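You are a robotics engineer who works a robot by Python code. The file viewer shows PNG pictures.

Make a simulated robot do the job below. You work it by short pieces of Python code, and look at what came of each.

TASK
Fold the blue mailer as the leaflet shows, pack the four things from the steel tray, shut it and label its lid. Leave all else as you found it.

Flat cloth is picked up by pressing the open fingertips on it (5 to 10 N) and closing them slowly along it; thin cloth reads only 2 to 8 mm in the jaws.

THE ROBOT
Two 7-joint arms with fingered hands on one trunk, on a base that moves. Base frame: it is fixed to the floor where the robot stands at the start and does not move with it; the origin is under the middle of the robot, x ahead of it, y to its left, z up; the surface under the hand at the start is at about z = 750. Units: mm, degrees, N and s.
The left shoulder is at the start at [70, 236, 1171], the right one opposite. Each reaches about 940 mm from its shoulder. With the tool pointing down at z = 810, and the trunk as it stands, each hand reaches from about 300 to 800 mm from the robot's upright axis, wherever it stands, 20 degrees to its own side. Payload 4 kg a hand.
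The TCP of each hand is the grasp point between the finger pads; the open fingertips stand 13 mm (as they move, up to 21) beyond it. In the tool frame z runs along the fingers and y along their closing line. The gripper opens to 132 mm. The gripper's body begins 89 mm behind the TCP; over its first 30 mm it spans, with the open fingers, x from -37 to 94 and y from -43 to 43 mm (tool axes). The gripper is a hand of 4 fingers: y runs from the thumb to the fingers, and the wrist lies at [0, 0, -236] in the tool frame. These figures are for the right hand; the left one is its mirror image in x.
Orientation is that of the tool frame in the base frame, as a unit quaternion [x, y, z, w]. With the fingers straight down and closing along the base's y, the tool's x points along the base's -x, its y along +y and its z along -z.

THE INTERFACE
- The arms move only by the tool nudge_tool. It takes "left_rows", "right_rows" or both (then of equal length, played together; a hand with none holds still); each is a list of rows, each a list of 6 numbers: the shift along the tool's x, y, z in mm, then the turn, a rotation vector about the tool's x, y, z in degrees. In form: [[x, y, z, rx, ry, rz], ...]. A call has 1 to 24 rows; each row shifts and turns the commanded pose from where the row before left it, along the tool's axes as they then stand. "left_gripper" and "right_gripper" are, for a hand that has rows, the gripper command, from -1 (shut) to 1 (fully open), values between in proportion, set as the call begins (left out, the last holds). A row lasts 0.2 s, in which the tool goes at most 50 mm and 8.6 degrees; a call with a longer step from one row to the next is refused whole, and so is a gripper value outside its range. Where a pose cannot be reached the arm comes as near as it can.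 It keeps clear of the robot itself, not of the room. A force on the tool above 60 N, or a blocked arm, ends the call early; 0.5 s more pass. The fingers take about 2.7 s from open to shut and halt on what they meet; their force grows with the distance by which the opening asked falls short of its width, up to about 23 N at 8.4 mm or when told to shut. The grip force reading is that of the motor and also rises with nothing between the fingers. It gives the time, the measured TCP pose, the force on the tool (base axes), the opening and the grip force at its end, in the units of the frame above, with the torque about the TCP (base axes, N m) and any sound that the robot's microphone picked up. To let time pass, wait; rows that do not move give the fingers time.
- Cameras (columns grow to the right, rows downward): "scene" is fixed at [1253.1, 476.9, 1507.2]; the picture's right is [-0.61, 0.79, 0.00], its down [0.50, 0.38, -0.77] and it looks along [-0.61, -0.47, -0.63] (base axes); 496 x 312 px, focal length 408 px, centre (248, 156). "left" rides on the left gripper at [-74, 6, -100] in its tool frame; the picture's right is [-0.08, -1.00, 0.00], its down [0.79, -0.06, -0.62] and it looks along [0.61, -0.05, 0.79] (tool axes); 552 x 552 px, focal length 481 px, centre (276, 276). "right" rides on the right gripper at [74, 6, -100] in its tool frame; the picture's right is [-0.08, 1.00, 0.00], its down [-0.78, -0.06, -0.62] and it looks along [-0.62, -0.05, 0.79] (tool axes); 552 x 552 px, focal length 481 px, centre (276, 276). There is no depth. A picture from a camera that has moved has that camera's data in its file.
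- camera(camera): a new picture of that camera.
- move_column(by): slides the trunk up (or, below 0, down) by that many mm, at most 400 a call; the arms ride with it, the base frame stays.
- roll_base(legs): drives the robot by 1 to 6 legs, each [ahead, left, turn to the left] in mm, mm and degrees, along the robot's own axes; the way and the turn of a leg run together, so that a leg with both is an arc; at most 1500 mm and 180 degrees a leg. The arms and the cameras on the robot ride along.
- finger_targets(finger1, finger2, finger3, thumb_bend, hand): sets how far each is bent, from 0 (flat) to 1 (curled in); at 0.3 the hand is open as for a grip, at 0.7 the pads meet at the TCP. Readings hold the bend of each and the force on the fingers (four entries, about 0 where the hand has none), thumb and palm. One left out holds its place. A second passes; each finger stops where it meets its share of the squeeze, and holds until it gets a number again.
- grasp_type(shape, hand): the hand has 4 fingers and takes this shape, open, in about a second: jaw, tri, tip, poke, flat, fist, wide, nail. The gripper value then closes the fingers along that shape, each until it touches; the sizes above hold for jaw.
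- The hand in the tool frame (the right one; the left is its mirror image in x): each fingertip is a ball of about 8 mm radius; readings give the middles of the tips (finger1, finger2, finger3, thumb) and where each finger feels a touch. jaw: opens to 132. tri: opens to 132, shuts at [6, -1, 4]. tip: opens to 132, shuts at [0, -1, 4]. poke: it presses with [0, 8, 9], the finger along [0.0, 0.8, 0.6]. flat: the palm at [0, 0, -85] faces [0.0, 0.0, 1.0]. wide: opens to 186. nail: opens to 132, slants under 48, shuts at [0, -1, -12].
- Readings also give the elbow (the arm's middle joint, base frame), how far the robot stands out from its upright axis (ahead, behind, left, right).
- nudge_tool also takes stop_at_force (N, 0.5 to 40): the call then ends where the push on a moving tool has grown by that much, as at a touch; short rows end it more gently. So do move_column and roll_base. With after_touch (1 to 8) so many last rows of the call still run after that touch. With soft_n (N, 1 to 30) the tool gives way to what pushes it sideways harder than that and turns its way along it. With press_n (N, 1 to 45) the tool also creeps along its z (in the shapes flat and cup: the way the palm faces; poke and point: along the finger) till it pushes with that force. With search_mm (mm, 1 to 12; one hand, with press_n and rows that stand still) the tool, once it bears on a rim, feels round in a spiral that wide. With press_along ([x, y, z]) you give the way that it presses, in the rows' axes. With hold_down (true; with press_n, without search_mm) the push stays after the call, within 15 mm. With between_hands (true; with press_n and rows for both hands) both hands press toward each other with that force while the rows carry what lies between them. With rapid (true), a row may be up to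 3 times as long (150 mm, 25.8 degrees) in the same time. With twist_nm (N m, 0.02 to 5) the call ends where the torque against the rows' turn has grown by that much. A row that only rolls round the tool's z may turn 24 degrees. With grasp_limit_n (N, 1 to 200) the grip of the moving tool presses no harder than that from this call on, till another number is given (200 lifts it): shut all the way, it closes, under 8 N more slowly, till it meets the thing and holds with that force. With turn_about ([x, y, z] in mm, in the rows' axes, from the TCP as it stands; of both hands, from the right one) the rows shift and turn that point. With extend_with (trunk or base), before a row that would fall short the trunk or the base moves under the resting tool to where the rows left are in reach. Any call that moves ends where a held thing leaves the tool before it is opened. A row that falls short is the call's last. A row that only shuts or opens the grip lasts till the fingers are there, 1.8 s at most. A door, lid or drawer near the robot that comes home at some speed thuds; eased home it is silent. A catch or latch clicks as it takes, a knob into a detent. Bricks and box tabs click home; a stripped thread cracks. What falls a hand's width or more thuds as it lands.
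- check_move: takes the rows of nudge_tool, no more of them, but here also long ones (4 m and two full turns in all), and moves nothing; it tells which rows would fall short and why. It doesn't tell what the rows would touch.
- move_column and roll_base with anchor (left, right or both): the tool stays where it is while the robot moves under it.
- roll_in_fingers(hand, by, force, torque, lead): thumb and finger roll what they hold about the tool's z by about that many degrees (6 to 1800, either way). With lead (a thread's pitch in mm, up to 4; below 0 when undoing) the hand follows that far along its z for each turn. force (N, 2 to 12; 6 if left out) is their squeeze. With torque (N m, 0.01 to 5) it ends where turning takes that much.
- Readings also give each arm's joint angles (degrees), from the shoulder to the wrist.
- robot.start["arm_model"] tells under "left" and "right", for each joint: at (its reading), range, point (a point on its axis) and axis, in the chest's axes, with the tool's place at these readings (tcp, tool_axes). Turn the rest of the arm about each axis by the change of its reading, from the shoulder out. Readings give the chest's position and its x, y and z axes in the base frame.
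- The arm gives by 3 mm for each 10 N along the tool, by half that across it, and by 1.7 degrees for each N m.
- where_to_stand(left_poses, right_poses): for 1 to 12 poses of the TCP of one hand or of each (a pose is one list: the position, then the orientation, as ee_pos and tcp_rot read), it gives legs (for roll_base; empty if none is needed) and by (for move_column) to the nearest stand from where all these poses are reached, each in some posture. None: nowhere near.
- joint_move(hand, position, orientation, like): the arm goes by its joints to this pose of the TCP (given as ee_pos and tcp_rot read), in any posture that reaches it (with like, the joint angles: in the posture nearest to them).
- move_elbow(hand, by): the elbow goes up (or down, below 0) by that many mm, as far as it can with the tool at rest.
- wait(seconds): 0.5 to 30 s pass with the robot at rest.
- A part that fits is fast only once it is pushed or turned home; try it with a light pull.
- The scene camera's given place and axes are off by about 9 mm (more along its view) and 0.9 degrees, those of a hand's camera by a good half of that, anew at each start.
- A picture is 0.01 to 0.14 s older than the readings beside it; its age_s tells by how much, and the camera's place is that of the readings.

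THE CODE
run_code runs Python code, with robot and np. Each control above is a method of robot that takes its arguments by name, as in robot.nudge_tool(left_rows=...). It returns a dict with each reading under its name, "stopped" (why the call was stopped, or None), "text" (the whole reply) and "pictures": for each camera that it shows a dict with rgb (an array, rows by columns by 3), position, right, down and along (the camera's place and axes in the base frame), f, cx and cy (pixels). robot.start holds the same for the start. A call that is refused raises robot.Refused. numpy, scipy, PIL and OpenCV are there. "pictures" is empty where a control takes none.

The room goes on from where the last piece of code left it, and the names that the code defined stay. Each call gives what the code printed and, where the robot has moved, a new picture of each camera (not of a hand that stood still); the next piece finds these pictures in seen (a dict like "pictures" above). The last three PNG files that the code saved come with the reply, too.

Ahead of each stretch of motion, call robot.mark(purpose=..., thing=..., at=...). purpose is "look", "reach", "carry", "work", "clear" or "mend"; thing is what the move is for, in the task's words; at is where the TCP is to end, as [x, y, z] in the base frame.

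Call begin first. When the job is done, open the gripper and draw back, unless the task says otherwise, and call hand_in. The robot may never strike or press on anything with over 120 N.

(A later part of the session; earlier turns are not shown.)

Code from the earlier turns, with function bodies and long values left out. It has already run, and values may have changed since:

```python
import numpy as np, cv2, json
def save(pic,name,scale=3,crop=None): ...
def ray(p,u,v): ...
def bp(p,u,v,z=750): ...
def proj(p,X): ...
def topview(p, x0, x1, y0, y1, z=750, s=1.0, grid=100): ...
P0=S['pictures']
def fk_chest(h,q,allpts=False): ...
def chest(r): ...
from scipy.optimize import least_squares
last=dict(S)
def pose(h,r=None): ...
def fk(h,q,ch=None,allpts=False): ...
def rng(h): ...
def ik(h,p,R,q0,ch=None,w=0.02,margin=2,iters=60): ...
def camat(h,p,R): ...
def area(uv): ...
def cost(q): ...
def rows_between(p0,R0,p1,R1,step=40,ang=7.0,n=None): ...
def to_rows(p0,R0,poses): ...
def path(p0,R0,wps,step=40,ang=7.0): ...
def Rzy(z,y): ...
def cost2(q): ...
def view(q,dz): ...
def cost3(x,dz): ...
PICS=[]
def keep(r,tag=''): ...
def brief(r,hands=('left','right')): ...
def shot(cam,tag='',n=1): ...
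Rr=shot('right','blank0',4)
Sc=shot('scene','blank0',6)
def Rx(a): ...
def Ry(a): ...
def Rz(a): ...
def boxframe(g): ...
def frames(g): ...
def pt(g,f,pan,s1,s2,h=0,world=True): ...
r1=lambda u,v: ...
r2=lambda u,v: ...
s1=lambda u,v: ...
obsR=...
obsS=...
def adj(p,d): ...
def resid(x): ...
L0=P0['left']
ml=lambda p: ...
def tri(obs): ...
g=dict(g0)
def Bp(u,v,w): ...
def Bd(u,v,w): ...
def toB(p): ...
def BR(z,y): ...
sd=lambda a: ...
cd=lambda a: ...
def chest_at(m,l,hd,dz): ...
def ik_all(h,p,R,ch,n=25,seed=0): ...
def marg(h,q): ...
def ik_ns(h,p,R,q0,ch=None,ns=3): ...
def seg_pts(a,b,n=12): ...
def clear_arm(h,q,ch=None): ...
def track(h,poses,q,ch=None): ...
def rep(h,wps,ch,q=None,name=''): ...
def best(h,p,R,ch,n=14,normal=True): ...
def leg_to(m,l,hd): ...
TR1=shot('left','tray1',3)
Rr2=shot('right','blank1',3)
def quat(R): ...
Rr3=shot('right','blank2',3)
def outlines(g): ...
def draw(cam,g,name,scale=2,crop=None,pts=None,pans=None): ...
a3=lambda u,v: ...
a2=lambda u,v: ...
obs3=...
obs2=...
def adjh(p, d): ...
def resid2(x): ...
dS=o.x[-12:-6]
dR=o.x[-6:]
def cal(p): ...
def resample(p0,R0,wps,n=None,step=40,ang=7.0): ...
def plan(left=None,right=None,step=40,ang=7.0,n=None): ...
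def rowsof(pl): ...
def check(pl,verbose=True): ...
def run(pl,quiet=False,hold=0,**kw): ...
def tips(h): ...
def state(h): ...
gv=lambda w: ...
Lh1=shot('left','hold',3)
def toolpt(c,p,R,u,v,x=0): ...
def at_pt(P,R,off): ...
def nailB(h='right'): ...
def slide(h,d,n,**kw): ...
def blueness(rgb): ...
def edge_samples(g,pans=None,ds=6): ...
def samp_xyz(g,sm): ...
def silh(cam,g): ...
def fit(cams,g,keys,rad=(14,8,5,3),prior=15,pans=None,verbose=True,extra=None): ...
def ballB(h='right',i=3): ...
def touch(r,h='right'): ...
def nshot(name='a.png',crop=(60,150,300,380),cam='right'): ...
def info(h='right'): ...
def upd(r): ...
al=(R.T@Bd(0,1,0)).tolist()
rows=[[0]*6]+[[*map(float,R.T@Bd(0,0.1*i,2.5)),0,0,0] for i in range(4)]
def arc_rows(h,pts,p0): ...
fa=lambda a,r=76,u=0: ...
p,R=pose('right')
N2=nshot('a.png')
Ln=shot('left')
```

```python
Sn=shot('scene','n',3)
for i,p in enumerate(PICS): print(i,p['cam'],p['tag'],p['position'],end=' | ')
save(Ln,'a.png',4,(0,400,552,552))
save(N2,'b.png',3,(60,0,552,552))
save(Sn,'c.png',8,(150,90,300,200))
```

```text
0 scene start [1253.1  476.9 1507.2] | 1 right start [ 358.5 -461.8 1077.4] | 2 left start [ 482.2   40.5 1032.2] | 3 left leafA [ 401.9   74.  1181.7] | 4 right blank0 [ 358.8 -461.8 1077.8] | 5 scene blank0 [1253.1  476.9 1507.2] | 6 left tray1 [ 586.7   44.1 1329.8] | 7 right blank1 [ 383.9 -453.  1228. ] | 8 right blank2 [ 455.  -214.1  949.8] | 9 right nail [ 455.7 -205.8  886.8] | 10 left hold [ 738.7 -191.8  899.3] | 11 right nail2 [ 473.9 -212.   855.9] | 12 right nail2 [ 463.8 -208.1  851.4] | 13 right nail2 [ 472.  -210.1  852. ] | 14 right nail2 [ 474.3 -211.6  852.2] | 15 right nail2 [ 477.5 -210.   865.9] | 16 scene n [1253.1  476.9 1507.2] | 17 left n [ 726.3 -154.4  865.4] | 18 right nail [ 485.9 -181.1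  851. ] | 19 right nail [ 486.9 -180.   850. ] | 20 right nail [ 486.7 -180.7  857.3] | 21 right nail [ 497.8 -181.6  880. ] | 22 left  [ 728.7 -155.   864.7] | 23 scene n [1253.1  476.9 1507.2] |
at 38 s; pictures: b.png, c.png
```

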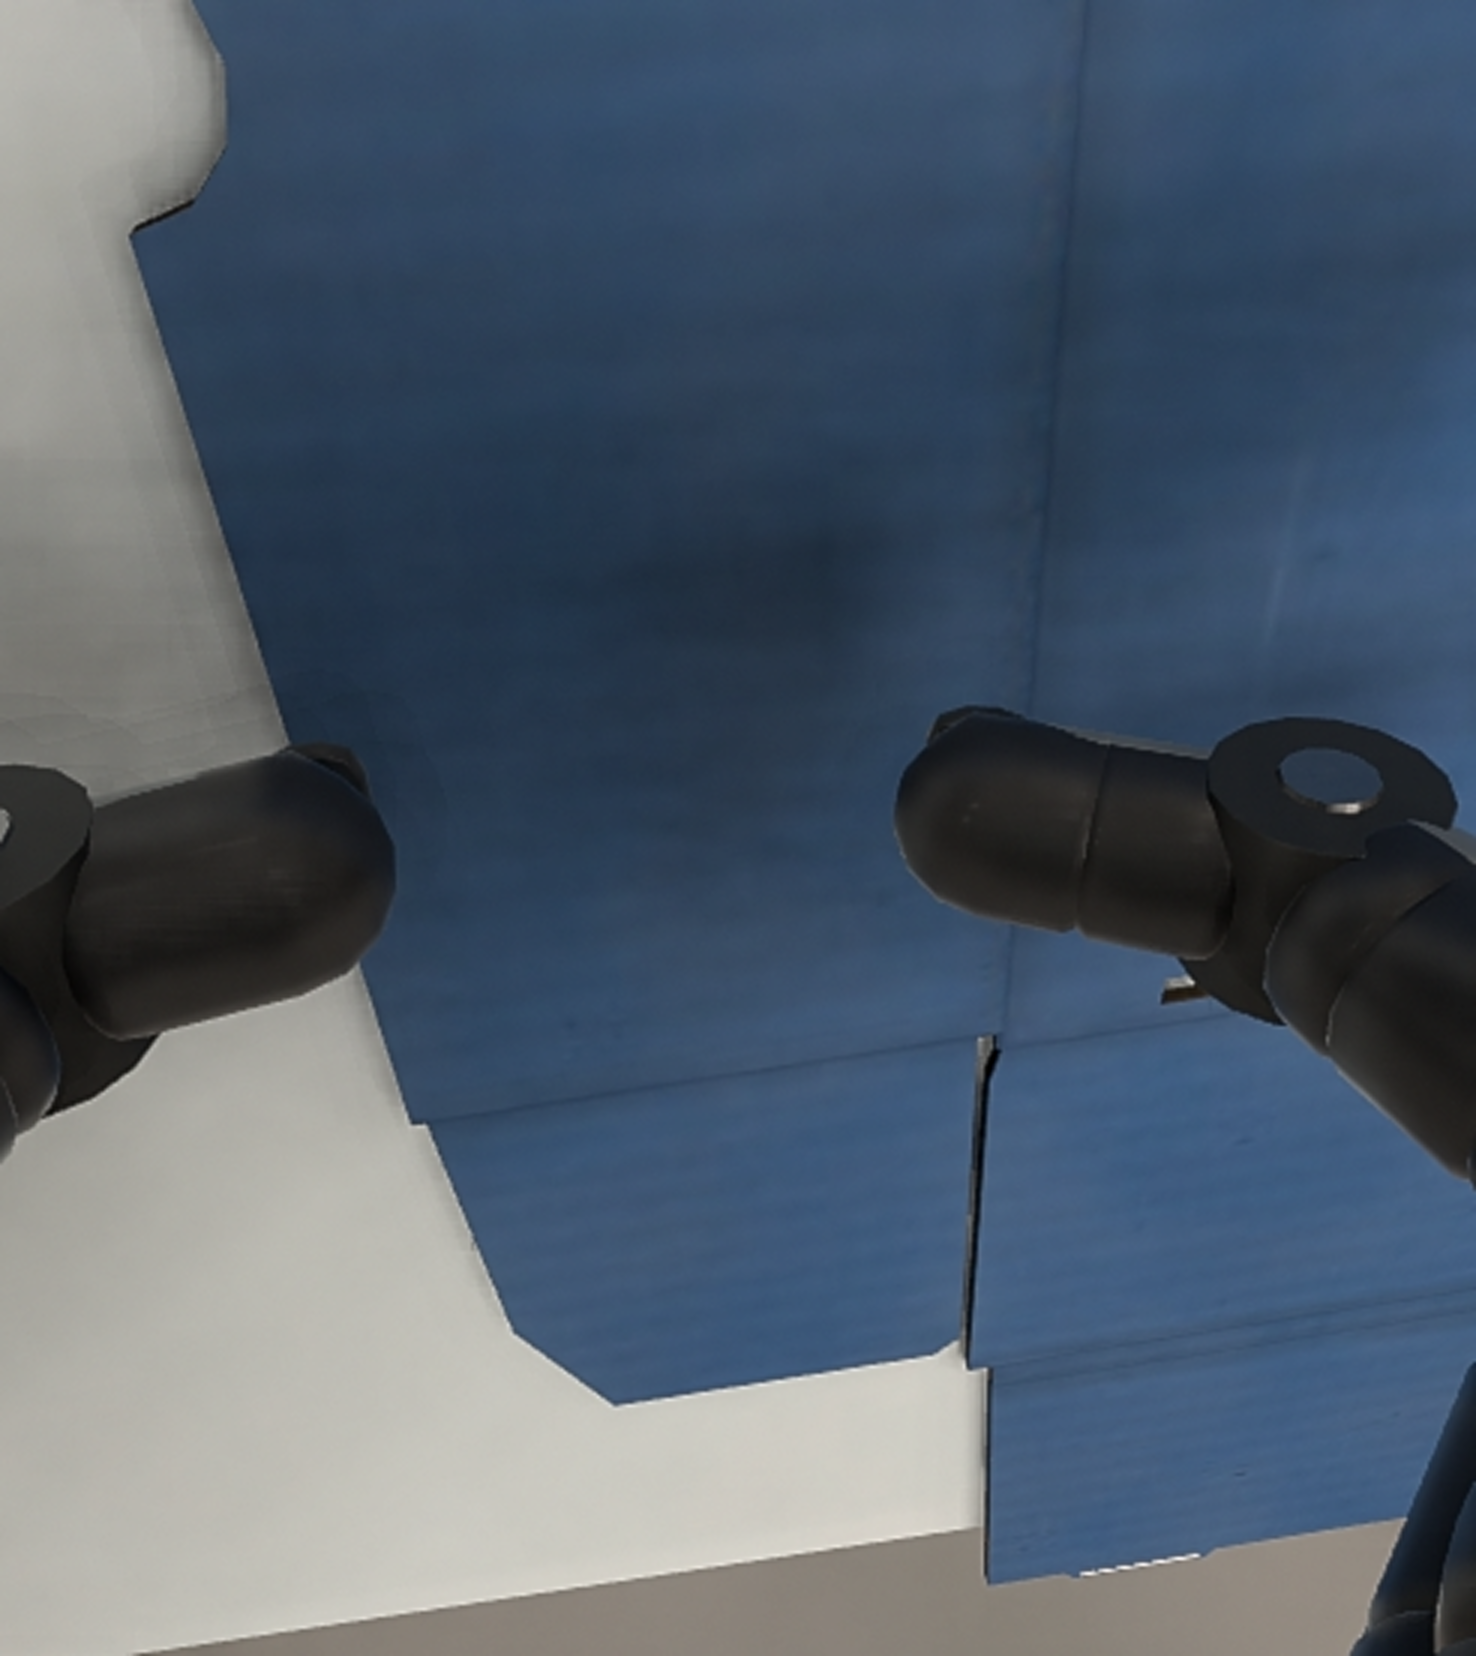

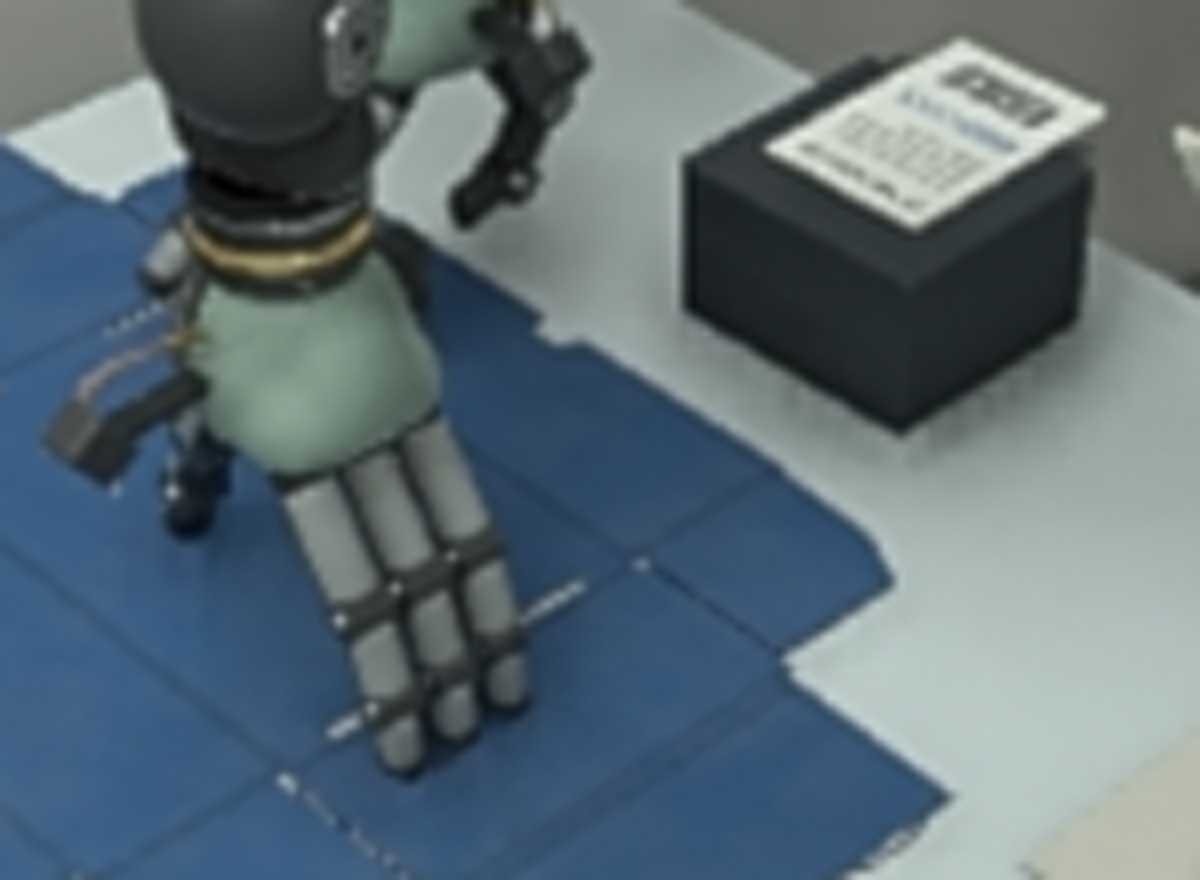

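```python
ScA=cal(Sc); Sc0=cal(dict(P0['scene'],cam='scene'))
print('rails',tri([(L0,483/2,793/2),(Sc0,1072/3,355/3)]),tri([(L0,613/2,800/2),(Sc0,1005/3,330/3)]))
print('stand top',tri([(TR1,438,462),(Sc0,893/3,320/3)]), tri([(TR1,39,377),(Sc0,1468/3,605/3)]))
print(ml(tri([(TR1,438,462),(Sc0,893/3,320/3)])[0]),ml(tri([(TR1,39,377),(Sc0,1468/3,605/3)])[0]))
g=fit([cal(N2),cal(Sn)],g,['x','y','yaw'])
print('box ml',ml(Bp(0,0,0)),'far edge',[toB(bp(cal(Rr),u/2,v/2,750)) for u,v in((600,918),(730,924))],toB(bp(Sc0,400/3,872/3,750)),toB(bp(Sc0,290/3,722/3,750)),'tuck edge',toB(bp(cal(Rr),900/2,970/2,751.7)),toB(bp(cal(Rr2),260+900/3.5,1207/3.5,751.7)))
def pegR(side,lam,tilt=30):
    # thumb points along side*u ; hand leans toward the robot by lam
    return BR((side*sd(tilt),cd(tilt)*sd(lam),-cd(tilt)*cd(lam)),(side*cd(tilt),-sd(tilt)*sd(lam),sd(tilt)*cd(lam)))
TBL=np.array([0,-29.9,-12.9])
def lidarc(th,r=277,u=-97): return Bp(u,g['b']+r*cd(th)+11*sd(th),r*sd(th)-11*cd(th))
RhR=BR((0,sd(40),-cd(40)),(0,1,0))
def ride(ch0,ch1,p,R): 
    M=ch1[1]@ch0[1].T; return ch1[0]+M@(p-ch0[0]),M@R
ch0=chest(last)
for st in [(200,110,-30,50),(200,110,-30,0),(215,110,-30,50),(200,120,-36,50)]:
    ch=chest_at(*st); print(st)
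    p,R=at_pt(lidarc(0)+Bd(-40,0,60),pegR(1,22),TBL); pre=ride(ch,ch0,p,R)
    mid=(Bp(-130,110,150),BR((0.2,0.1,-1),(0,1,0)))
    q=rep('left',[(pose('left')[0]+[0,0,40],None),mid,pre],ch0,name='pre')
    q=rep('left',[at_pt(lidarc(0),pegR(1,22),TBL)],ch,q,'peg')
    for a0,a1 in((0,60),(60,100),(100,130)):
        q=rep('left',[at_pt(lidarc(a),pegR(1,22*max(0,1-a/100)),TBL) for a in np.linspace(a0,a1,5)[1:]],ch,q,'arc%d'%a1)
    q=rep('right',[ride(ch,ch0,Bp(40,-30,50),RhR)],ch0,name='pre'); q=rep('right',[(Bp(40,0,12),RhR)],ch,q,'hold')
    rep('right',[(Bp(70,-150,20),BR((0,sd(45),-cd(45)),(0,1,0)))],ch,q,'front')
```

```text
rails (array([-53.5,  47.1, 623.7]), [[-1.0, 3.3], [-0.7, 1.0]]) (array([-26.3, -37.5, 643.4]), [[-0.8, 2.3], [-0.5, 0.6]])
stand top (array([ 565.4,  113.6, 1020. ]), [[-0.3, 0.3], [-0.1, 0.0]]) (array([ 614.5,  523. , 1013. ]), [[-3.3, 1.4], [-1.8, 1.1]])
[ 540.   202.5 1020. ] [ 523.   614.5 1013. ]
{'x': (616.7, 0.2), 'y': (-228.7, 0.3), 'yaw': (-8.2, 0.1)} [61, 323] rms 1.23
box ml [ 645.4 -127.1  751.7] far edge [array([199.8, 333.5,  -1.7]), array([116.8, 337.2,  -1.7])] [-293.1  351.9   -1.7] [-121.7  339.8   -1.7] tuck edge [ -6.7 386.5   0. ] [ 40.8 383.5   0. ]
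(200, 110, -30, 50)
    pre l n 27 err 254.0 254.0 marg 0 0 q [  88.   -7. -146.   88.  -84.  -67. -172.] clear [472.  33. 190. 105.] elb [ 593.  237. 1283.]
    peg l n 9 err 274.0 274.0 marg 0 0 q [  83.  -12. -146.   80.  -84.  -64. -172.] clear [469.  93. 133.  21.] elb [ 625.  109. 1158.]
    arc60 l n 15 err 259.0 205.0 marg 0 0 q [ 134.  -22. -146.  118.  -52.  -34. -172.] clear [451. 100. 137.  29.] elb [ 525.   87. 1423.]
    arc100 l n 14 err 188.0 145.0 marg 0 0 q [ 167.  -22. -146.  132.   -3.  -11. -172.] clear [452. 166. 226. 232.] elb [ 384.  135. 1522.]
    arc130 l n 9 err 134.0 118.0 marg 0 0 q [ 170.  -22. -146.  135.   15.   -3. -172.] clear [454. 196. 210. 292.] elb [ 370.  140. 1526.]
    pre r n 6 err 0.0 0.0 marg 13 18 q [ 39.  52. -70. 126. -36. -56.  96.] clear [103. 180.  57.  99.] elb [ 315. -394. 1143.]
    hold r n 2 err 0.0 0.0 marg 23 27 q [ 38.  48. -73. 117. -26. -53.  86.] clear [ 78. 284.  74.  41.] elb [ 250. -413. 1027.]
    front r n 4 err 0.0 0.0 marg 9 9 q [ 22.  70. -88. 135.  25. -46.  50.] clear [ 50. 288. -10.  42.] elb [ 121. -448. 1086.]
(200, 110, -30, 0)
    pre l n 27 err 246.0 246.0 marg 0 0 q [  93.   -7. -146.   93.  -84.  -66. -172.] clear [472.  43. 190. 105.] elb [ 596.  239. 1315.]
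    peg l n 9 err 262.0 262.0 marg 0 0 q [  88.  -11. -146.   85.  -84.  -63. -172.] clear [469.  63. 138.  -0.] elb [ 631.  110. 1136.]
    arc60 l n 15 err 252.0 205.0 marg 0 0 q [ 141.  -20. -146.  121.  -45.  -34. -172.] clear [447.  69. 140.   8.] elb [ 505.  106. 1407.]
    arc100 l n 14 err 191.0 149.0 marg 0 0 q [ 170.  -22. -146.  129.   -2.   -7. -172.] clear [438. 162. 223. 223.] elb [ 370.  140. 1476.]
    arc130 l n 9 err 139.0 115.0 marg 0 0 q [ 170.  -22. -146.  130.   16.    4. -172.] clear [433. 177. 179. 256.] elb [ 370.  140. 1476.]
    pre r n 6 err 0.0 0.0 marg 12 13 q [ 49.  51. -69. 131. -57. -55. 118.] clear [100. 179.  61. 107.] elb [ 347. -394. 1170.]
    hold r n 2 err 0.0 0.0 marg 18 22 q [ 45.  48. -72. 122. -43. -54. 103.] clear [ 69. 284.  74.  41.] elb [ 269. -423. 1002.]
    front r n 4 err 0.0 0.0 marg 1 1 q [ 24.  75. -84. 143.  18. -50.  55.] clear [ 41. 288. -10.  42.] elb [ 112. -457. 1064.]
(215, 110, -30, 50)
    pre l n 27 err 245.0 245.0 marg 0 0 q [  88.   -8. -146.   89.  -84.  -67. -172.] clear [472.  28. 190. 105.] elb [ 592.  235. 1283.]
    peg l n 9 err 265.0 265.0 marg 0 0 q [  83.  -11. -146.   82.  -84.  -65. -172.] clear [472.  94. 140.  18.] elb [ 641.  110. 1157.]
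    arc60 l n 15 err 251.0 196.0 marg 0 0 q [ 134.  -19. -146.  122.  -50.  -40. -172.] clear [456. 101. 144.  26.] elb [ 549.   97. 1426.]
    arc100 l n 14 err 181.0 140.0 marg 0 0 q [ 169.  -22. -146.  132.    0.   -9. -172.] clear [453. 158. 230. 230.] elb [ 390.  138. 1524.]
    arc130 l n 9 err 130.0 117.0 marg 0 0 q [ 170.  -22. -146.  135.   17.   -2. -172.] clear [453. 196. 212. 291.] elb [ 385.  140. 1526.]
    pre r n 6 err 0.0 0.0 marg 13 16 q [ 37.  54. -71. 128. -33. -57.  94.] clear [ 98. 182.  55.  99.] elb [ 303. -400. 1146.]
    hold r n 2 err 0.0 0.0 marg 20 25 q [ 36.  49. -74. 119. -23. -54.  85.] clear [ 74. 284.  74.  41.] elb [ 253. -416. 1028.]
    front r n 4 err 0.0 0.0 marg 8 8 q [ 19.  71. -88. 136.  29. -44.  46.] clear [ 50. 288. -10.  42.] elb [ 126. -448. 1089.]
(200, 120, -36, 50)
    pre l n 26 err 241.0 241.0 marg 0 0 q [  87.   -2. -146.   89.  -84.  -68. -172.] clear [472.  27. 190. 105.] elb [ 601.  269. 1277.]
    peg l n 9 err 260.0 260.0 marg 0 0 q [  82.   -6. -146.   81.  -84.  -66. -172.] clear [469.  90. 141.   9.] elb [ 644.  103. 1150.]
    arc60 l n 15 err 247.0 199.0 marg 0 0 q [ 129.  -12. -146.  123.  -61.  -42. -172.] clear [464.  97. 145.  17.] elb [ 575.   96. 1411.]
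    arc100 l n 14 err 184.0 138.0 marg 0 0 q [ 165.  -22. -146.  137.  -10.  -20. -172.] clear [465. 147. 217. 223.] elb [ 393.  122. 1519.]
    arc130 l n 9 err 126.0 103.0 marg 0 0 q [ 170.  -22. -146.  140.   10.  -10. -172.] clear [466. 187. 199. 282.] elb [ 372.  132. 1526.]
    pre r n 6 err 0.0 0.0 marg 13 23 q [ 42.  46. -71. 121. -39. -54.  94.] clear [108. 151.  57.  99.] elb [ 344. -372. 1133.]
    hold r n 2 err 0.0 0.0 marg 27 32 q [ 41.  42. -74. 112. -29. -51.  85.] clear [ 99. 284.  74.  41.] elb [ 230. -391. 1018.]
    front r n 4 err 0.0 0.0 marg 12 12 q [ 27.  67. -85. 132.  12. -45.  56.] clear [ 70. 288. -10.  42.] elb [  86. -428. 1076.]
at 38 s; pictures: none, as the robot has not moved
```

```python
def lidarc(th,r=283,u=-97): return Bp(u,g['b']+r*cd(th)+11*sd(th),r*sd(th)-11*cd(th))
for st in [(200,110,-30,50),(225,110,-30,80),(225,100,-25,80),(240,110,-30,100)]:
    ch=chest_at(*st); print(st)
    p,R=at_pt(lidarc(0)+Bd(-40,0,60),pegR(1,22),TBL); pre=ride(ch,ch0,p,R)
    mid=(Bp(-130,110,150),BR((0.2,0.1,-1),(0,-1,0)))
    q=rep('left',[(pose('left')[0]+[0,0,40],None),mid,pre],ch0,name='pre')
    q=rep('left',[at_pt(lidarc(0),pegR(1,22),TBL)],ch,q,'peg')
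    for a0,a1 in((0,60),(60,100),(100,130)):
        q=rep('left',[at_pt(lidarc(a),pegR(1,22*max(0,1-a/100)),TBL) for a in np.linspace(a0,a1,5)[1:]],ch,q,'arc%d'%a1)
    q=rep('right',[ride(ch,ch0,Bp(40,-30,50),RhR)],ch0,name='pre'); q=rep('right',[(Bp(40,0,12),RhR)],ch,q,'hold')
    rep('right',[(Bp(85,-150,20),BR((-0.25,sd(40),-cd(40)),(-0.3,1,0)))],ch,q,'front')
```

```text
(200, 110, -30, 50)
    pre l n 29 err 0.0 0.0 marg 9 40 q [ 70.  24. -80.  46. -44.  -2.  30.] clear [472. 128. 190. 105.] elb [ 589.  415. 1217.]
    peg l n 2 err 0.0 0.0 marg 17 17 q [ 69.   8. -87.  19. -37.   9.  26.] clear [506.  50. 323.  25.] elb [ 656.  207. 1097.]
    arc60 l n 8 err 0.0 0.0 marg 13 13 q [ 86.  31. -75.  78. -71.  -2.  64.] clear [504.  64. 353.  63.] elb [ 693.  339. 1209.]
    arc100 l n 8 err 0.0 0.0 marg 13 19 q [101.  37. -88. 114. -65.   6. 103.] clear [501. 134. 308. 293.] elb [ 683.  377. 1279.]
    arc130 l n 4 err 0.0 0.0 marg 10 10 q [101.  30. -94. 134. -60. -10. 125.] clear [498. 155. 197. 267.] elb [ 689.  335. 1278.]
    pre r n 6 err 0.0 0.0 marg 13 18 q [ 39.  52. -70. 126. -36. -56.  96.] clear [103. 180.  57.  99.] elb [ 315. -394. 1143.]
    hold r n 2 err 0.0 0.0 marg 23 27 q [ 38.  48. -73. 117. -26. -53.  86.] clear [ 78. 284.  74.  41.] elb [ 250. -413. 1027.]
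    front r n 4 err 0.0 0.0 marg 14 14 q [ 29.  78. -79. 130.  -7. -24.  65.] clear [ 34. 298.  19.  43.] elb [ 111. -464. 1137.]
(225, 110, -30, 80)
    pre l n 29 err 0.0 0.0 marg 9 43 q [ 66.  27. -79.  53. -41.  -6.  31.] clear [472. 115. 190. 105.] elb [ 579.  431. 1197.]
    peg l n 2 err 0.0 0.0 marg 29 29 q [ 64.  13. -83.  31. -35.   1.  26.] clear [506.  72. 358.  25.] elb [ 680.  241. 1105.]
    arc60 l n 8 err 0.0 0.0 marg 14 14 q [ 82.  33. -74.  84. -70.  -6.  67.] clear [504.  86. 382.  63.] elb [ 716.  351. 1216.]
    arc100 l n 8 err 0.0 0.0 marg 14 19 q [ 96.  37. -87. 118. -65.   0. 105.] clear [501. 152. 308. 293.] elb [ 712.  375. 1286.]
    arc130 l n 4 err 0.0 0.0 marg 8 8 q [ 96.  27. -95. 136. -61. -17. 127.] clear [498. 159. 197. 267.] elb [ 719.  315. 1282.]
    pre r n 6 err 0.0 0.0 marg 15 18 q [ 33.  55. -74. 126. -18. -56.  81.] clear [ 96. 184.  52.  94.] elb [ 285. -401. 1137.]
    hold r n 2 err 0.0 0.0 marg 23 27 q [ 33.  49. -76. 117. -13. -53.  76.] clear [ 78. 284.  74.  41.] elb [ 250. -411. 1048.]
    front r n 4 err 0.0 0.0 marg 16 16 q [ 24.  78. -83. 128.   1. -22.  59.] clear [ 37. 298.  19.  43.] elb [ 128. -461. 1161.]
(225, 100, -25, 80)
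    pre l n 29 err 0.0 0.0 marg 9 41 q [ 68.  18. -80.  44. -42.  -3.  27.] clear [472. 119. 190. 105.] elb [ 589.  380. 1198.]
    peg l n 2 err 0.0 0.0 marg 13 13 q [  68.   -1. -107.   15.  -28.   19.   41.] clear [506.  66. 325.  26.] elb [ 650.  191. 1112.]
    arc60 l n 8 err 0.0 0.0 marg 19 19 q [ 87.  27. -83.  80. -65.  -1.  67.] clear [504.  88. 369.  63.] elb [ 700.  348. 1239.]
    arc100 l n 8 err 0.0 0.0 marg 18 21 q [ 98.  32. -89. 115. -63.   2. 103.] clear [501. 162. 308. 293.] elb [ 693.  377. 1294.]
    arc130 l n 4 err 0.0 0.0 marg 10 10 q [ 96.  24. -96. 134. -59. -15. 124.] clear [498. 158. 197. 267.] elb [ 700.  328. 1285.]
    pre r n 5 err 0.0 0.0 marg 15 15 q [ 29.  59. -75. 129. -11. -58.  79.] clear [ 84. 204.  52.  97.] elb [ 261. -414. 1148.]
    hold r n 2 err 0.0 0.0 marg 20 24 q [ 30.  54. -76. 120.  -7. -55.  75.] clear [ 61. 284.  74.  41.] elb [ 271. -429. 1056.]
    front r n 4 err 0.0 0.0 marg 14 14 q [ 20.  82. -84. 130.  10. -23.  57.] clear [ 20. 298.  19.  43.] elb [ 162. -478. 1176.]
(240, 110, -30, 100)
    pre l n 29 err 0.0 0.0 marg 9 45 q [ 64.  28. -79.  56. -39.  -7.  31.] clear [472. 102. 190. 105.] elb [ 572.  437. 1184.]
    peg l n 2 err 0.0 0.0 marg 32 32 q [ 61.  14. -82.  34. -33.  -1.  26.] clear [506.  87. 373.  26.] elb [ 691.  251. 1111.]
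    arc60 l n 8 err 0.0 0.0 marg 15 15 q [ 78.  34. -73.  88. -69.  -9.  68.] clear [504. 101. 391.  63.] elb [ 728.  357. 1219.]
    arc100 l n 8 err 0.0 0.0 marg 15 19 q [ 93.  37. -86. 120. -65.  -3. 106.] clear [501. 165. 308. 293.] elb [ 729.  373. 1289.]
    arc130 l n 4 err 0.0 0.0 marg 7 7 q [ 92.  25. -96. 137. -62. -22. 128.] clear [498. 160. 197. 267.] elb [ 735.  303. 1283.]
    pre r n 6 err 0.0 0.0 marg 15 19 q [ 30.  56. -77. 125.  -8. -55.  73.] clear [ 94. 187.  49.  91.] elb [ 271. -403. 1133.]
    hold r n 2 err 0.0 0.0 marg 24 28 q [ 30.  50. -78. 116.  -5. -51.  70.] clear [ 80. 284.  74.  41.] elb [ 252. -409. 1062.]
    front r n 4 err 0.0 0.0 marg 18 18 q [ 22.  77. -85. 126.   5. -21.  56.] clear [ 40. 298.  19.  43.] elb [ 141. -458. 1175.]
at 38 s; pictures: none, as the robot has not moved
```

```python
st=(235,110,-30,90); ch=chest_at(*st); ch0=chest(last)
p,R=at_pt(lidarc(0)+Bd(-50,-20,90),pegR(1,22),TBL); preL=ride(ch,ch0,p,R)
preR=ride(ch,ch0,Bp(100,-50,70),RhR)
print(toB(preL[0]),toB(preR[0]))
pl=plan(left=[(pose('left')[0]+[0,0,30],None,15),(Bp(-150,120,130),BR((0.2,0.1,-1),(0,-1,0))),preL],right=[preR],step=48,ang=8.3)
if check(pl):
    robot.mark(purpose='reach',thing='mailer lid flap',at=preL[0].tolist())
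    r=run(pl); state('left'); state('right')
```

```text
[-292.   279.9  142.1] [  1.7 -55.6 129.6]
n 25 | every row is in reach
   left err 0.0 q [ 64.  33. -75.  67. -44. -12.  34.] clear wall/stand/disp/table [472. 110. 186.  80.]
   right err 0.0 q [ 36.  67. -77. 129. -16. -47.  82.] clear wall/stand/disp/table [ 60. 249.  55.  82.]
t=46.0 stopped=None
 L p=[934.3, 17.0, 880.7] F=[0.5, 0.1, 0.0] w=131.0 ff=[0.1, 0.0, 0.1, 0.0, 0.0, 0.1] q=[55, 31, -60, 65, -48, -19, 25]
 R p=[558.9, -222.9, 882.2] F=[0.0, -0.4, 0.3] w=39.7 ff=[0.1, 0.0, 0.0, 0.1, 0.0, 0.0] q=[24, 66, -64, 130, -17, -48, 78]
  | left joints allow a turn about the tool's z of: [250.0, -250.0]
  | right joints allow a turn about the tool's z of: [140.0, -260.0]
left tcpB [-288.3  279.5  129. ] tipsB [[-215.5, 260.6, 151.2], [-220.3, 281.8, 159.4], [-225.1, 302.0, 168.2], [-353.1, 280.7, 91.8]] bend [0.3, 0.3, 0.3, 0.3] clear [723.  71. 398. 165.]
right tcpB [  2.5 -58.1 130.5] tipsB [[-34.9, 5.9, 204.3], [-0.6, -43.5, 157.1], [10.1, 15.7, 203.9], [8.9, -88.6, 122.1]] bend [0.02, 0.62, 0.02, 0.44] clear [ 63. 248.  97. 161.]
at 46 s; pictures: scene, right, left
```

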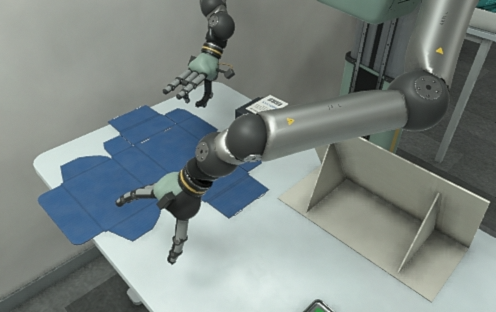

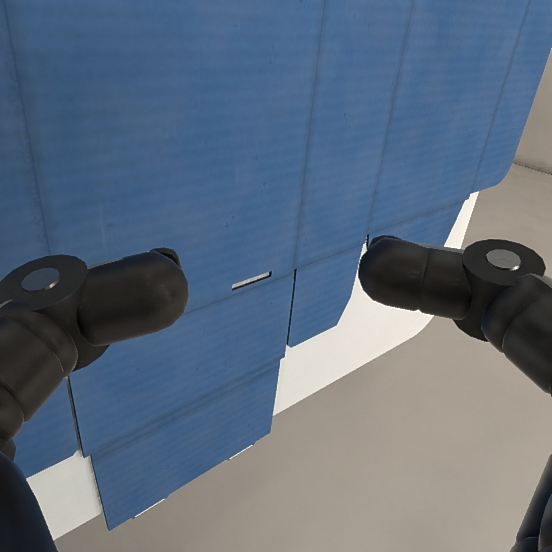

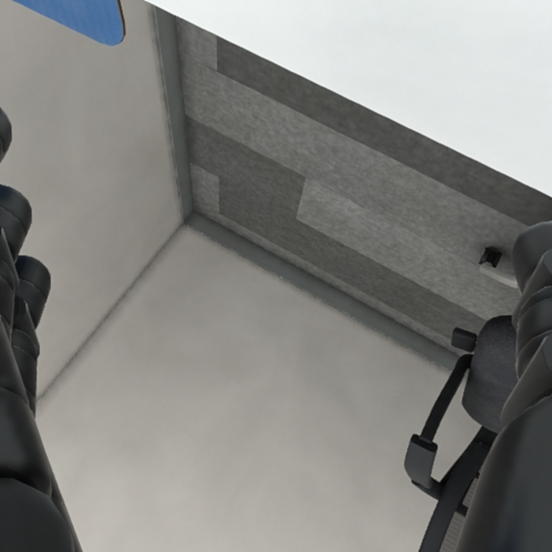

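```python
print(ml(np.array(last['left_elbow'])),ml(np.array(last['right_elbow'])))
def ride_clear(st0,st1,n=7):
    for s in np.linspace(0,1,n):
        c=chest_at(*(np.array(st0)*(1-s)+np.array(st1)*s))
        print(round(s,2),[clear_arm(h,np.array(last[h+'_joint angles']),c).round().tolist() for h in('left','right')])
def stance():
    x,y,hd=last['robot x, y, heading']; m,l,_=ml(np.array([x,y,0])); return (m,l,hd,last['chest position'][2]-1171)
print(stance()); ride_clear(stance(),(235,110,-30,150),5); ride_clear((235,110,-30,150),(235,110,-30,90),3)
```

```text
[ 550.7  461.5 1158.8] [ 232.3 -434.6 1175.6]
(np.float64(164.58757407172814), np.float64(123.40186571192265), -17.7, 150.5)
0.0 [[723.0, 72.0, 398.0, 167.0], [65.0, 247.0, 97.0, 163.0]]
0.25 [[681.0, 81.0, 401.0, 167.0], [59.0, 267.0, 105.0, 163.0]]
0.5 [[639.0, 96.0, 406.0, 167.0], [55.0, 288.0, 114.0, 162.0]]
0.75 [[598.0, 112.0, 413.0, 167.0], [52.0, 307.0, 118.0, 162.0]]
1.0 [[556.0, 126.0, 422.0, 167.0], [51.0, 326.0, 125.0, 162.0]]
0.0 [[556.0, 126.0, 422.0, 167.0], [51.0, 326.0, 125.0, 162.0]]
0.5 [[556.0, 100.0, 416.0, 137.0], [51.0, 327.0, 101.0, 132.0]]
1.0 [[556.0, 73.0, 412.0, 107.0], [51.0, 329.0, 81.0, 102.0]]
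at 46 s; pictures: none, as the robot has not moved
```

```python
r=upd(robot.roll_base(legs=[leg_to(235,110,-30)])); brief(r); print(stance())
if not r['stopped']:
    r=upd(robot.move_column(by=-60)); print(r['stopped'])
    r=upd(robot.grasp_type(shape='nail',hand='left')); r=upd(robot.grasp_type(shape='jaw',hand='right'))
    state('left'); state('right'); print(stance())
    Ln=shot('left','tuck',2); Rn=shot('right','h',2); Sn=shot('scene','n',2)
    g=fit([cal(Rn),cal(Sn)],g,['x','y','yaw']); draw(cal(Ln),g,'a.png',2); draw(cal(Rn),g,'b.png',1.5)
```

```text
t=47.8 stopped=None
 L p=[968.0, -165.5, 881.2] F=[0.5, 0.1, 0.2] w=131.0 ff=[0.1, 0.0, 0.1, 0.0, 0.1, 0.0] q=[55, 31, -60, 66, -48, -19, 25]
 R p=[550.8, -321.1, 880.7] F=[0.5, -0.5, -0.6] w=39.7 ff=[0.1, 0.1, 0.1, 0.0, 0.1, 0.0] q=[24, 66, -64, 130, -17, -48, 78]
(np.float64(234.4613537958229), np.float64(109.79837692894172), -29.8, 150.79999999999995)
None
left tcpB [-113.1  339.4   68.8] tipsB [[-30.7, 295.2, 117.9], [-46.2, 327.4, 99.3], [-30.1, 338.5, 135.4], [-176.8, 354.5, 30.6]] bend [0.02, 0.3, 0.01, 0.3] clear [556.  74. 414. 105.]
right tcpB [101.2 -52.8  69.3] tipsB [[77.6, 7.6, 112.3], [101.6, 4.9, 110.1], [123.5, 7.4, 111.4], [101.6, -104.6, 19.9]] bend [0.3, 0.32, 0.3, 0.32] clear [ 48. 330.  83. 101.]
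(np.float64(234.34665205054642), np.float64(109.88110243667984), -29.8, 90.20000000000005)
{'x': (617.9, 0.2), 'y': (-227.8, 0.2), 'yaw': (-8.3, 0.0)} [83, 290] rms 1.18
at 51 s; pictures: scene, right, left, a.png, b.png
```

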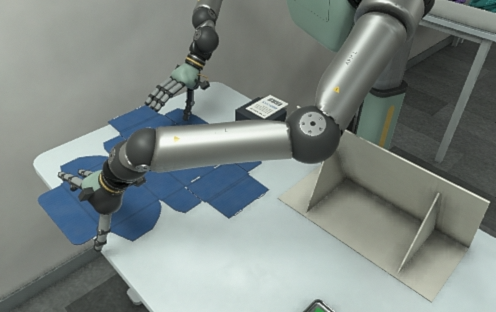

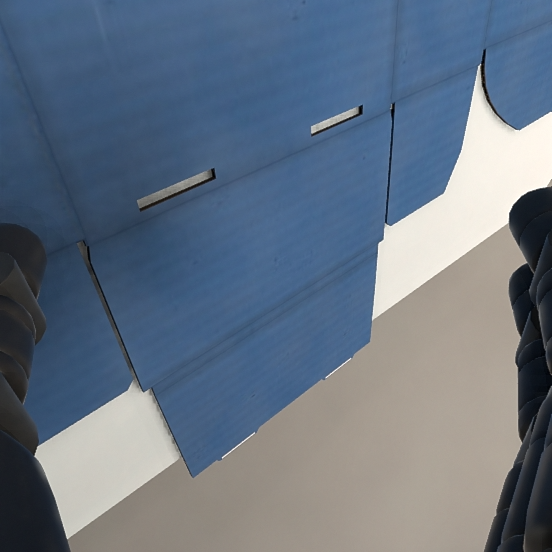

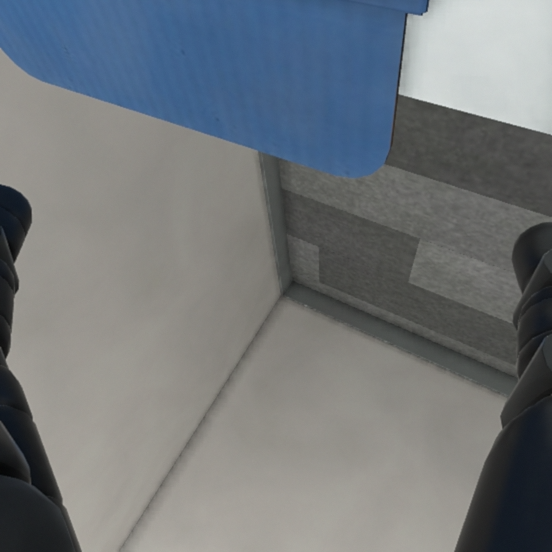

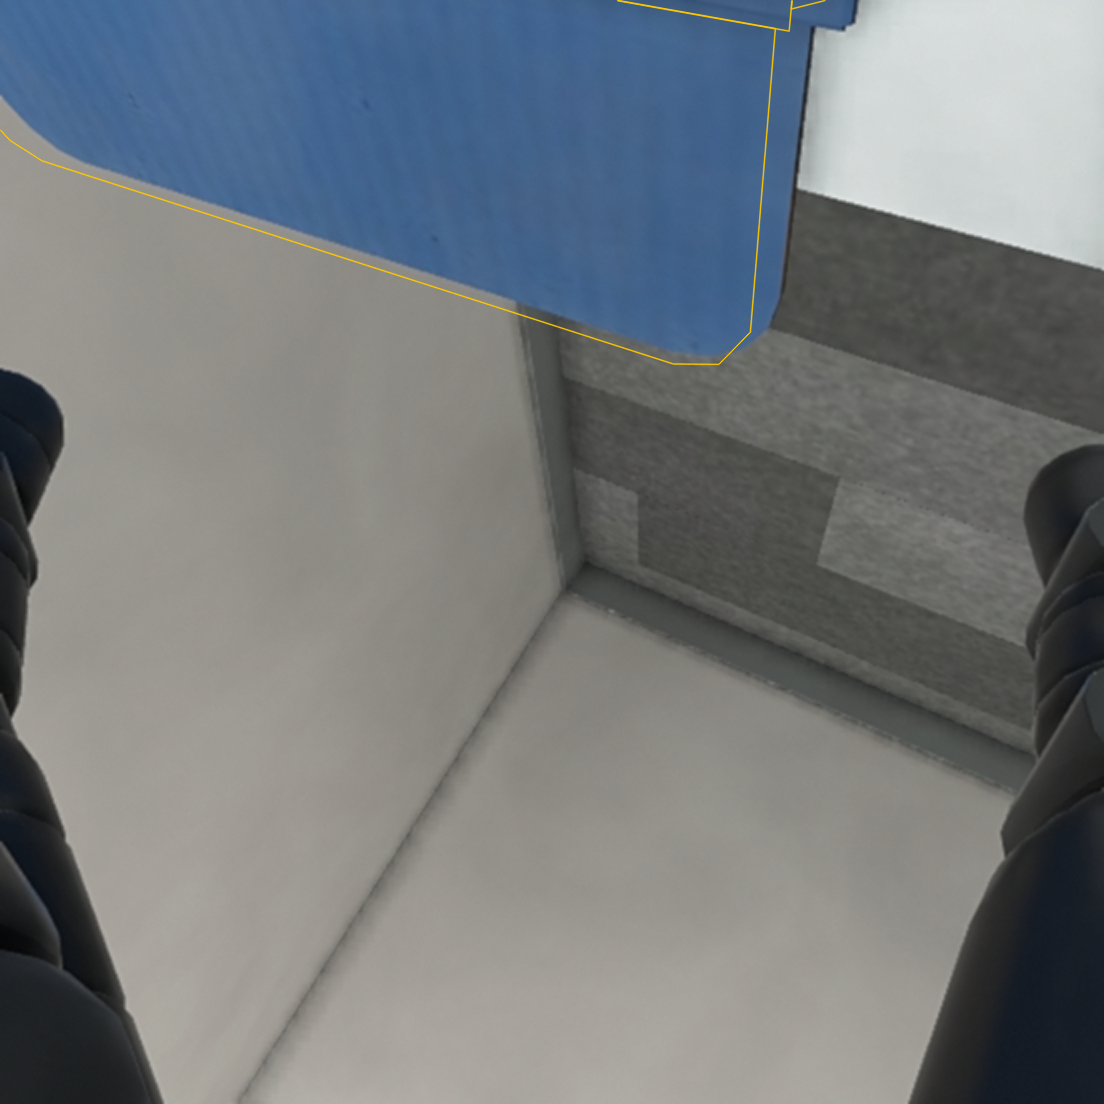

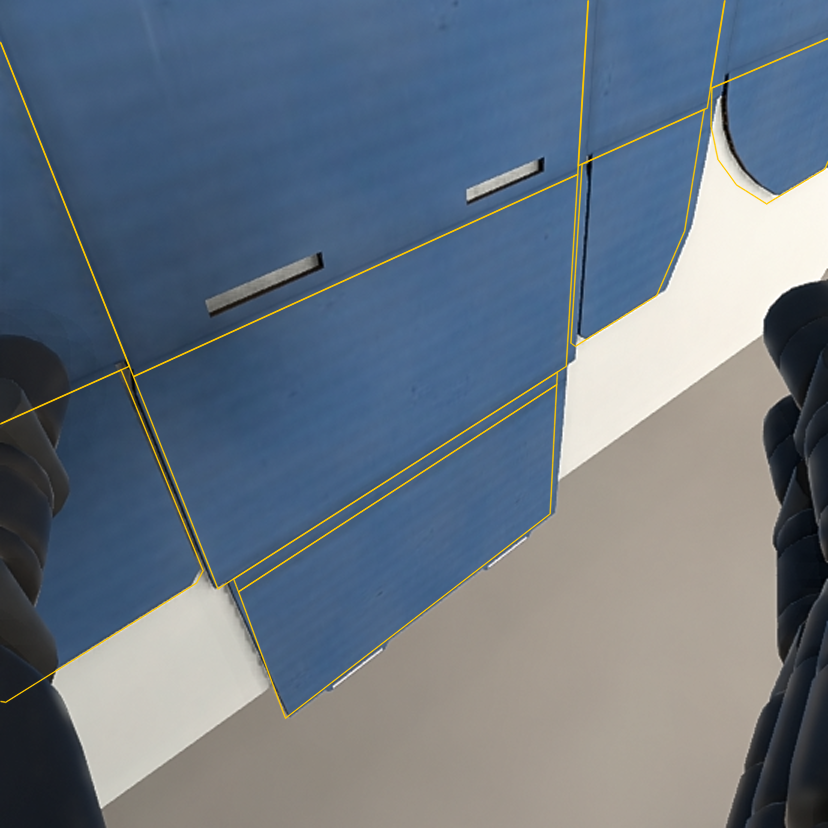

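```python
sc15=lambda u,v:(u/1.5,v/1.5); sc2=lambda u,v:(u/2,v/2); b3=lambda u,v:(60+u/3,v/3)
N21=PICS[21]
G_=[('A',Rr,obsR,.7),('A',Rr2,obs2,.7),('A',Rr3,obs3,1.),('A',Sc,obsS,.6),
('A',Lh1,[('base','-a','-b',sc15(139,589)),('F','-af','H',sc15(175,710)),('F','0','H',sc15(484,722))],1.2),
('C',Rn,[('base','a','-b',sc15(134,374)),('base','a','b',sc15(589,168)),('R','-b','Hs',sc15(217,587)),('R','b','Hs',sc15(575,358)),('R2','-bi','Hi',sc15(288,716)),('R2','bi','Hi',sc15(555,514)),('eBR','eh','Le',sc15(667,290))],1.2),
('C',N21,[('F','af','H',b3(411,1124)),('base','a','-b',b3(1003,1046)),('R','-b','Hs',b3(971,1369)),('R2','-bi','Hi',b3(990,1584)),('eFR','eh','Le',b3(615,1406))],1.5),
('C',Ln,[('lid','-al','Ll',sc2(845,30))],2.),
('C',PICS[22],[('base','-a','-b',(143,434)),('F','-af','H',(160,520)),('F','0','H',(393,530))],6.)]
Ln2=PICS[22]; save(Ln2,'a.png',2)
keys3='a b H af Le ec eh Hs s Hi bi al Ll Lw w1 w2'.split()
def unpack(x):
    n=len(keys3); gg=dict(g); gg.update(zip(keys3,x[:n])); A_=dict(gg,x=x[n],y=x[n+1],yaw=x[n+2]); C_=dict(gg,x=x[n+3],y=x[n+4],yaw=x[n+5])
    return {'A':A_,'C':C_},{'scene':x[n+6:n+12],'right':x[n+12:n+18],'left':x[n+18:n+24]}
def camc(p,D): return adj(p,D['scene']) if p['f']<450 else adjh(p,D[p['cam']])
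L0['cam']='left'
lines=[('A',Lh1,'base',('0','-b'),('10','-b'),sc15(700,610)),('A',Lh1,'base',('0','b'),('10','b'),sc15(800,121)),('A',Lh1,'base',('-80','b'),('-70','b'),sc15(100,66)),
('C',Ln,'tuck',('0','Lt'),('-40','Lt'),sc2(520,302)),('C',Ln,'tuck',('0','Lt'),('40','Lt'),sc2(100,168))]
xpts=[[(L0,1030/2,243/2),(Sc,30+1405/6,85+200/6)],[(L0,837/2,614/2),(Sc,30+1550/6,85+112/6)],[(TR1,438,462),(Sc,893/3,320/3)],[(TR1,39,377),(Sc,1468/3,605/3)]]
def resid3(x):
    Gs,D=unpack(x); Fs={k:frames(v) for k,v in Gs.items()}; out=[]
    for k,cam,obs,sg in G_[:-1]:
        c=camc(cam,D)
        for pan,e1,e2,uv in obs: out+=list((proj(c,pt(Gs[k],Fs[k],pan,eval(e1,{},Gs[k]),eval(e2,{},Gs[k])))-uv)/sg)
    for k,cam,pan,p1,p2,uv in lines:
        c=camc(cam,D); a,b=[proj(c,pt(Gs[k],Fs[k],pan,eval(q[0],{},Gs[k]),eval(q[1],{},Gs[k]))) for q in(p1,p2)]; t=(b-a)/np.linalg.norm(b-a); d=np.array(uv)-a
        out.append((t[0]*d[1]-t[1]*d[0])/2)
    for ob in xpts:
        ob=[(camc(c,D),u,v) for c,u,v in ob]; X,_=tri(ob)
        for c,u,v in ob: out+=list((proj(c,X)-[u,v])/2)
    out+=list(D['scene']/[9,9,9,.7,.7,.7])+list(D['right']/[3,3,3,.4,.4,.4])+list(D['left']/[3,3,3,.4,.4,.4])
    return np.array(out)
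x0=np.r_[[g[k] for k in keys3],613,-223,-9.7,g['x'],g['y'],g['yaw'],dS,dR,np.zeros(6)]
o=least_squares(resid3,x0,loss='soft_l1'); Gs,D=unpack(o.x)
print({k:round(float(Gs['C'][k]),1) for k in keys3+['x','y','yaw']},{k:v.round(2).tolist() for k,v in D.items()},np.sqrt(np.mean(o.fun**2)))
g={k:float(v) for k,v in Gs['C'].items()}; dS,dR,dL=D['scene'],D['right'],D['left']
c=cal(Ln); print('side edge',toB(bp(c,399,94,751.7)),toB(bp(c,406,13,751.7)),'table edge',toB(bp(c,399,95,750)),toB(bp(c,550,135,750)),'far',toB(bp(c,260,151,751.7)),'corner',toB(bp(c,390,150,751.7)),toB(bp(c,345,178,751.7)))
draw(c,g,'a.png',1.5); draw(cal(Ln2),g,'b.png',1.5)
```

```text
{'a': 125.8, 'b': 79.4, 'H': 76.3, 'af': 122.8, 'Le': 74.4, 'ec': 49.5, 'eh': 59.4, 'Hs': 78.5, 's': 6.4, 'Hi': 75.7, 'bi': 73.6, 'al': 115.7, 'Ll': 154.4, 'Lw': 67.6, 'w1': 67.8, 'w2': 124.5, 'x': 618.6, 'y': -223.4, 'yaw': -8.0} {'scene': [-0.27, 10.43, -0.73, 0.6, 0.34, -0.55], 'right': [-0.35, 1.07, 3.98, -0.67, 0.25, 0.48], 'left': [-0.46, 0.9, -1.62, -0.34, 0.15, -0.18]} 1.160705283036064
side edge [-112.   336.1    0. ] [-111.2  310.4    0. ] table edge [-111.4  337.8   -1.7] [-157.8  339.    -1.7] far [-52.5 381.2   0. ] corner [-111.1  359.9    0. ] [-93.5 381.2   0. ]
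at 51 s; pictures: a.png, b.png
```

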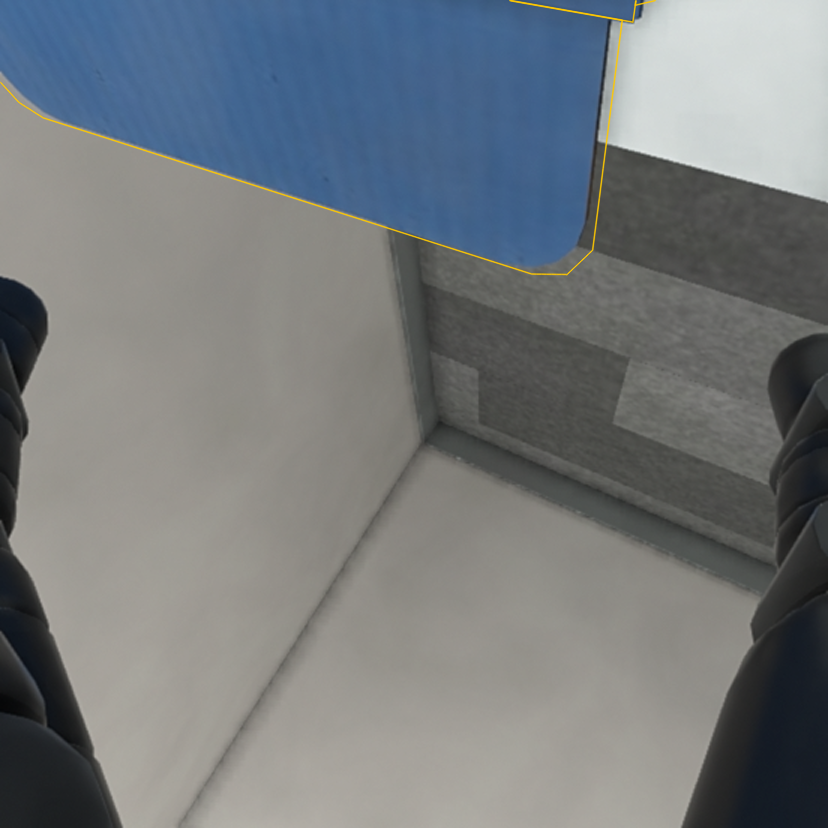

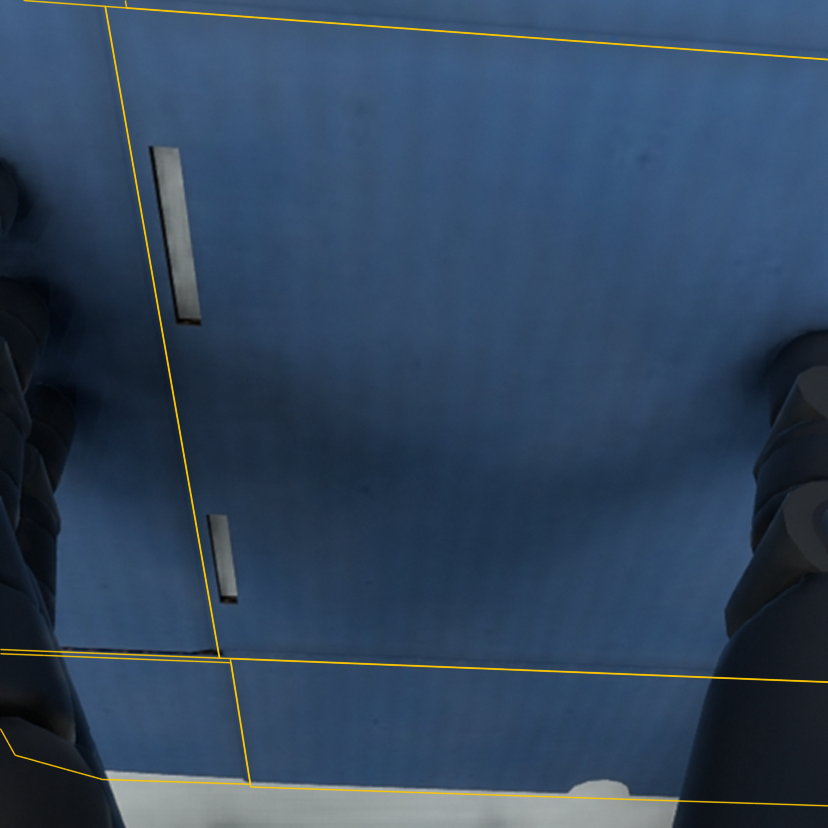

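```python
RhR=BR((0,sd(42),-cd(42)),(0,1,0)); Rp=pegR(1,22,35)
pl=plan(left=[at_pt(Bp(-130,362,25),Rp,TBL,)+(5,),at_pt(Bp(-128,362,-15),Rp,TBL)+(9,)],right=[(Bp(35,0,27),RhR)],n=15)
if check(pl):
    robot.mark(purpose='reach',thing='mailer lid flap and base',at=pl['left'][-1][0].tolist())
    r=run(pl,left_gripper=gv(40),right_gripper=-1); state('left'); state('right')
    if not r['stopped']:
        robot.mark(purpose='work',thing='mailer base (hold down)',at=Bp(35,0,18).tolist())
        p,R=pose('right')
        r=upd(robot.nudge_tool(right_rows=[[0]*6]*5,press_n=15,press_along=(R.T@[0,0,-1]).tolist(),hold_down=True)); brief(r,['right']); state('right')
```

```text
n 15 | every row is in reach
   left err 0.0 q [ 54.  21. -63.  41. -37.  -4.  11.] clear wall/stand/disp/table [551.  58. 377.  20.]
   right err 0.0 q [ 24.  49. -70. 119.  -4. -54.  64.] clear wall/stand/disp/table [ 50. 279.  74.  54.]
t=54.4 stopped=None
 L p=[991.5, -176.1, 758.2] F=[8.1, 3.6, 20.4] w=39.1 ff=[0.0, 0.1, 0.1, 0.0, 21.8, 0.0] q=[55, 22, -62, 43, -38, -5, 11]
 R p=[619.7, -274.3, 809.2] F=[-21.5, -7.0, 38.0] w=64.3 ff=[0.0, 0.1, 0.0, 0.1, 121.2, 0.0] q=[24, 49, -64, 122, -13, -58, 72]
  | left_touch: [-, -, -, [-7.6, -36.7, -10.0]]
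  | right_touch: [-, -, -, [-0.5, -75.4, 7.8]]
  | left joints allow a turn about the tool's z of: [250.0, -280.0]
  | right joints allow a turn about the tool's z of: [180.0, -290.0]
left tcpB [-98.6 362.8   6.5] tipsB [[-21.5, 316.5, 55.8], [-82.2, 352.6, 29.2], [-21.3, 357.2, 75.5], [-129.0, 363.4, 4.9]] bend [0.03, 0.62, 0.02, 0.46] clear [554.  61. 383.  38.]
right tcpB [50.3  8.2 57.5] tipsB [[28.8, 33.8, 73.1], [51.7, 34.2, 74.3], [74.5, 30.5, 72.7], [47.4, -40.3, 10.8]] bend [0.58, 0.57, 0.58, 0.41] clear [ 96. 285.  99.  86.]
t=56.0 stopped=None
 R p=[610.1, -264.8, 802.4] F=[-6.5, -12.4, 21.0] w=41.1 ff=[0.0, 0.0, 0.0, 0.1, 40.8, 0.0] q=[24, 49, -65, 123, -16, -58, 71]
  | left_mean force: [4.68, 4.74, 23.4]
  | left_touch: [-, -, -, [-7.5, -37.7, -10.3]]
  | right_mean force: [-10.41, -11.12, 24.99]
  | right_still pressing with: 15
  | right_touch: [-, -, -, [0.2, -61.0, 12.9]]
  | right joints allow a turn about the tool's z of: [180.0, -290.0]
right tcpB [42.2 -2.6 50.7] tipsB [[19.3, 6.8, 49.2], [42.3, 7.1, 51.4], [65.4, 5.5, 50.5], [42.5, -40.9, 11.3]] bend [0.71, 0.7, 0.71, 0.45] clear [ 93. 277.  90.  82.]
at 56 s; pictures: scene, right, left
```

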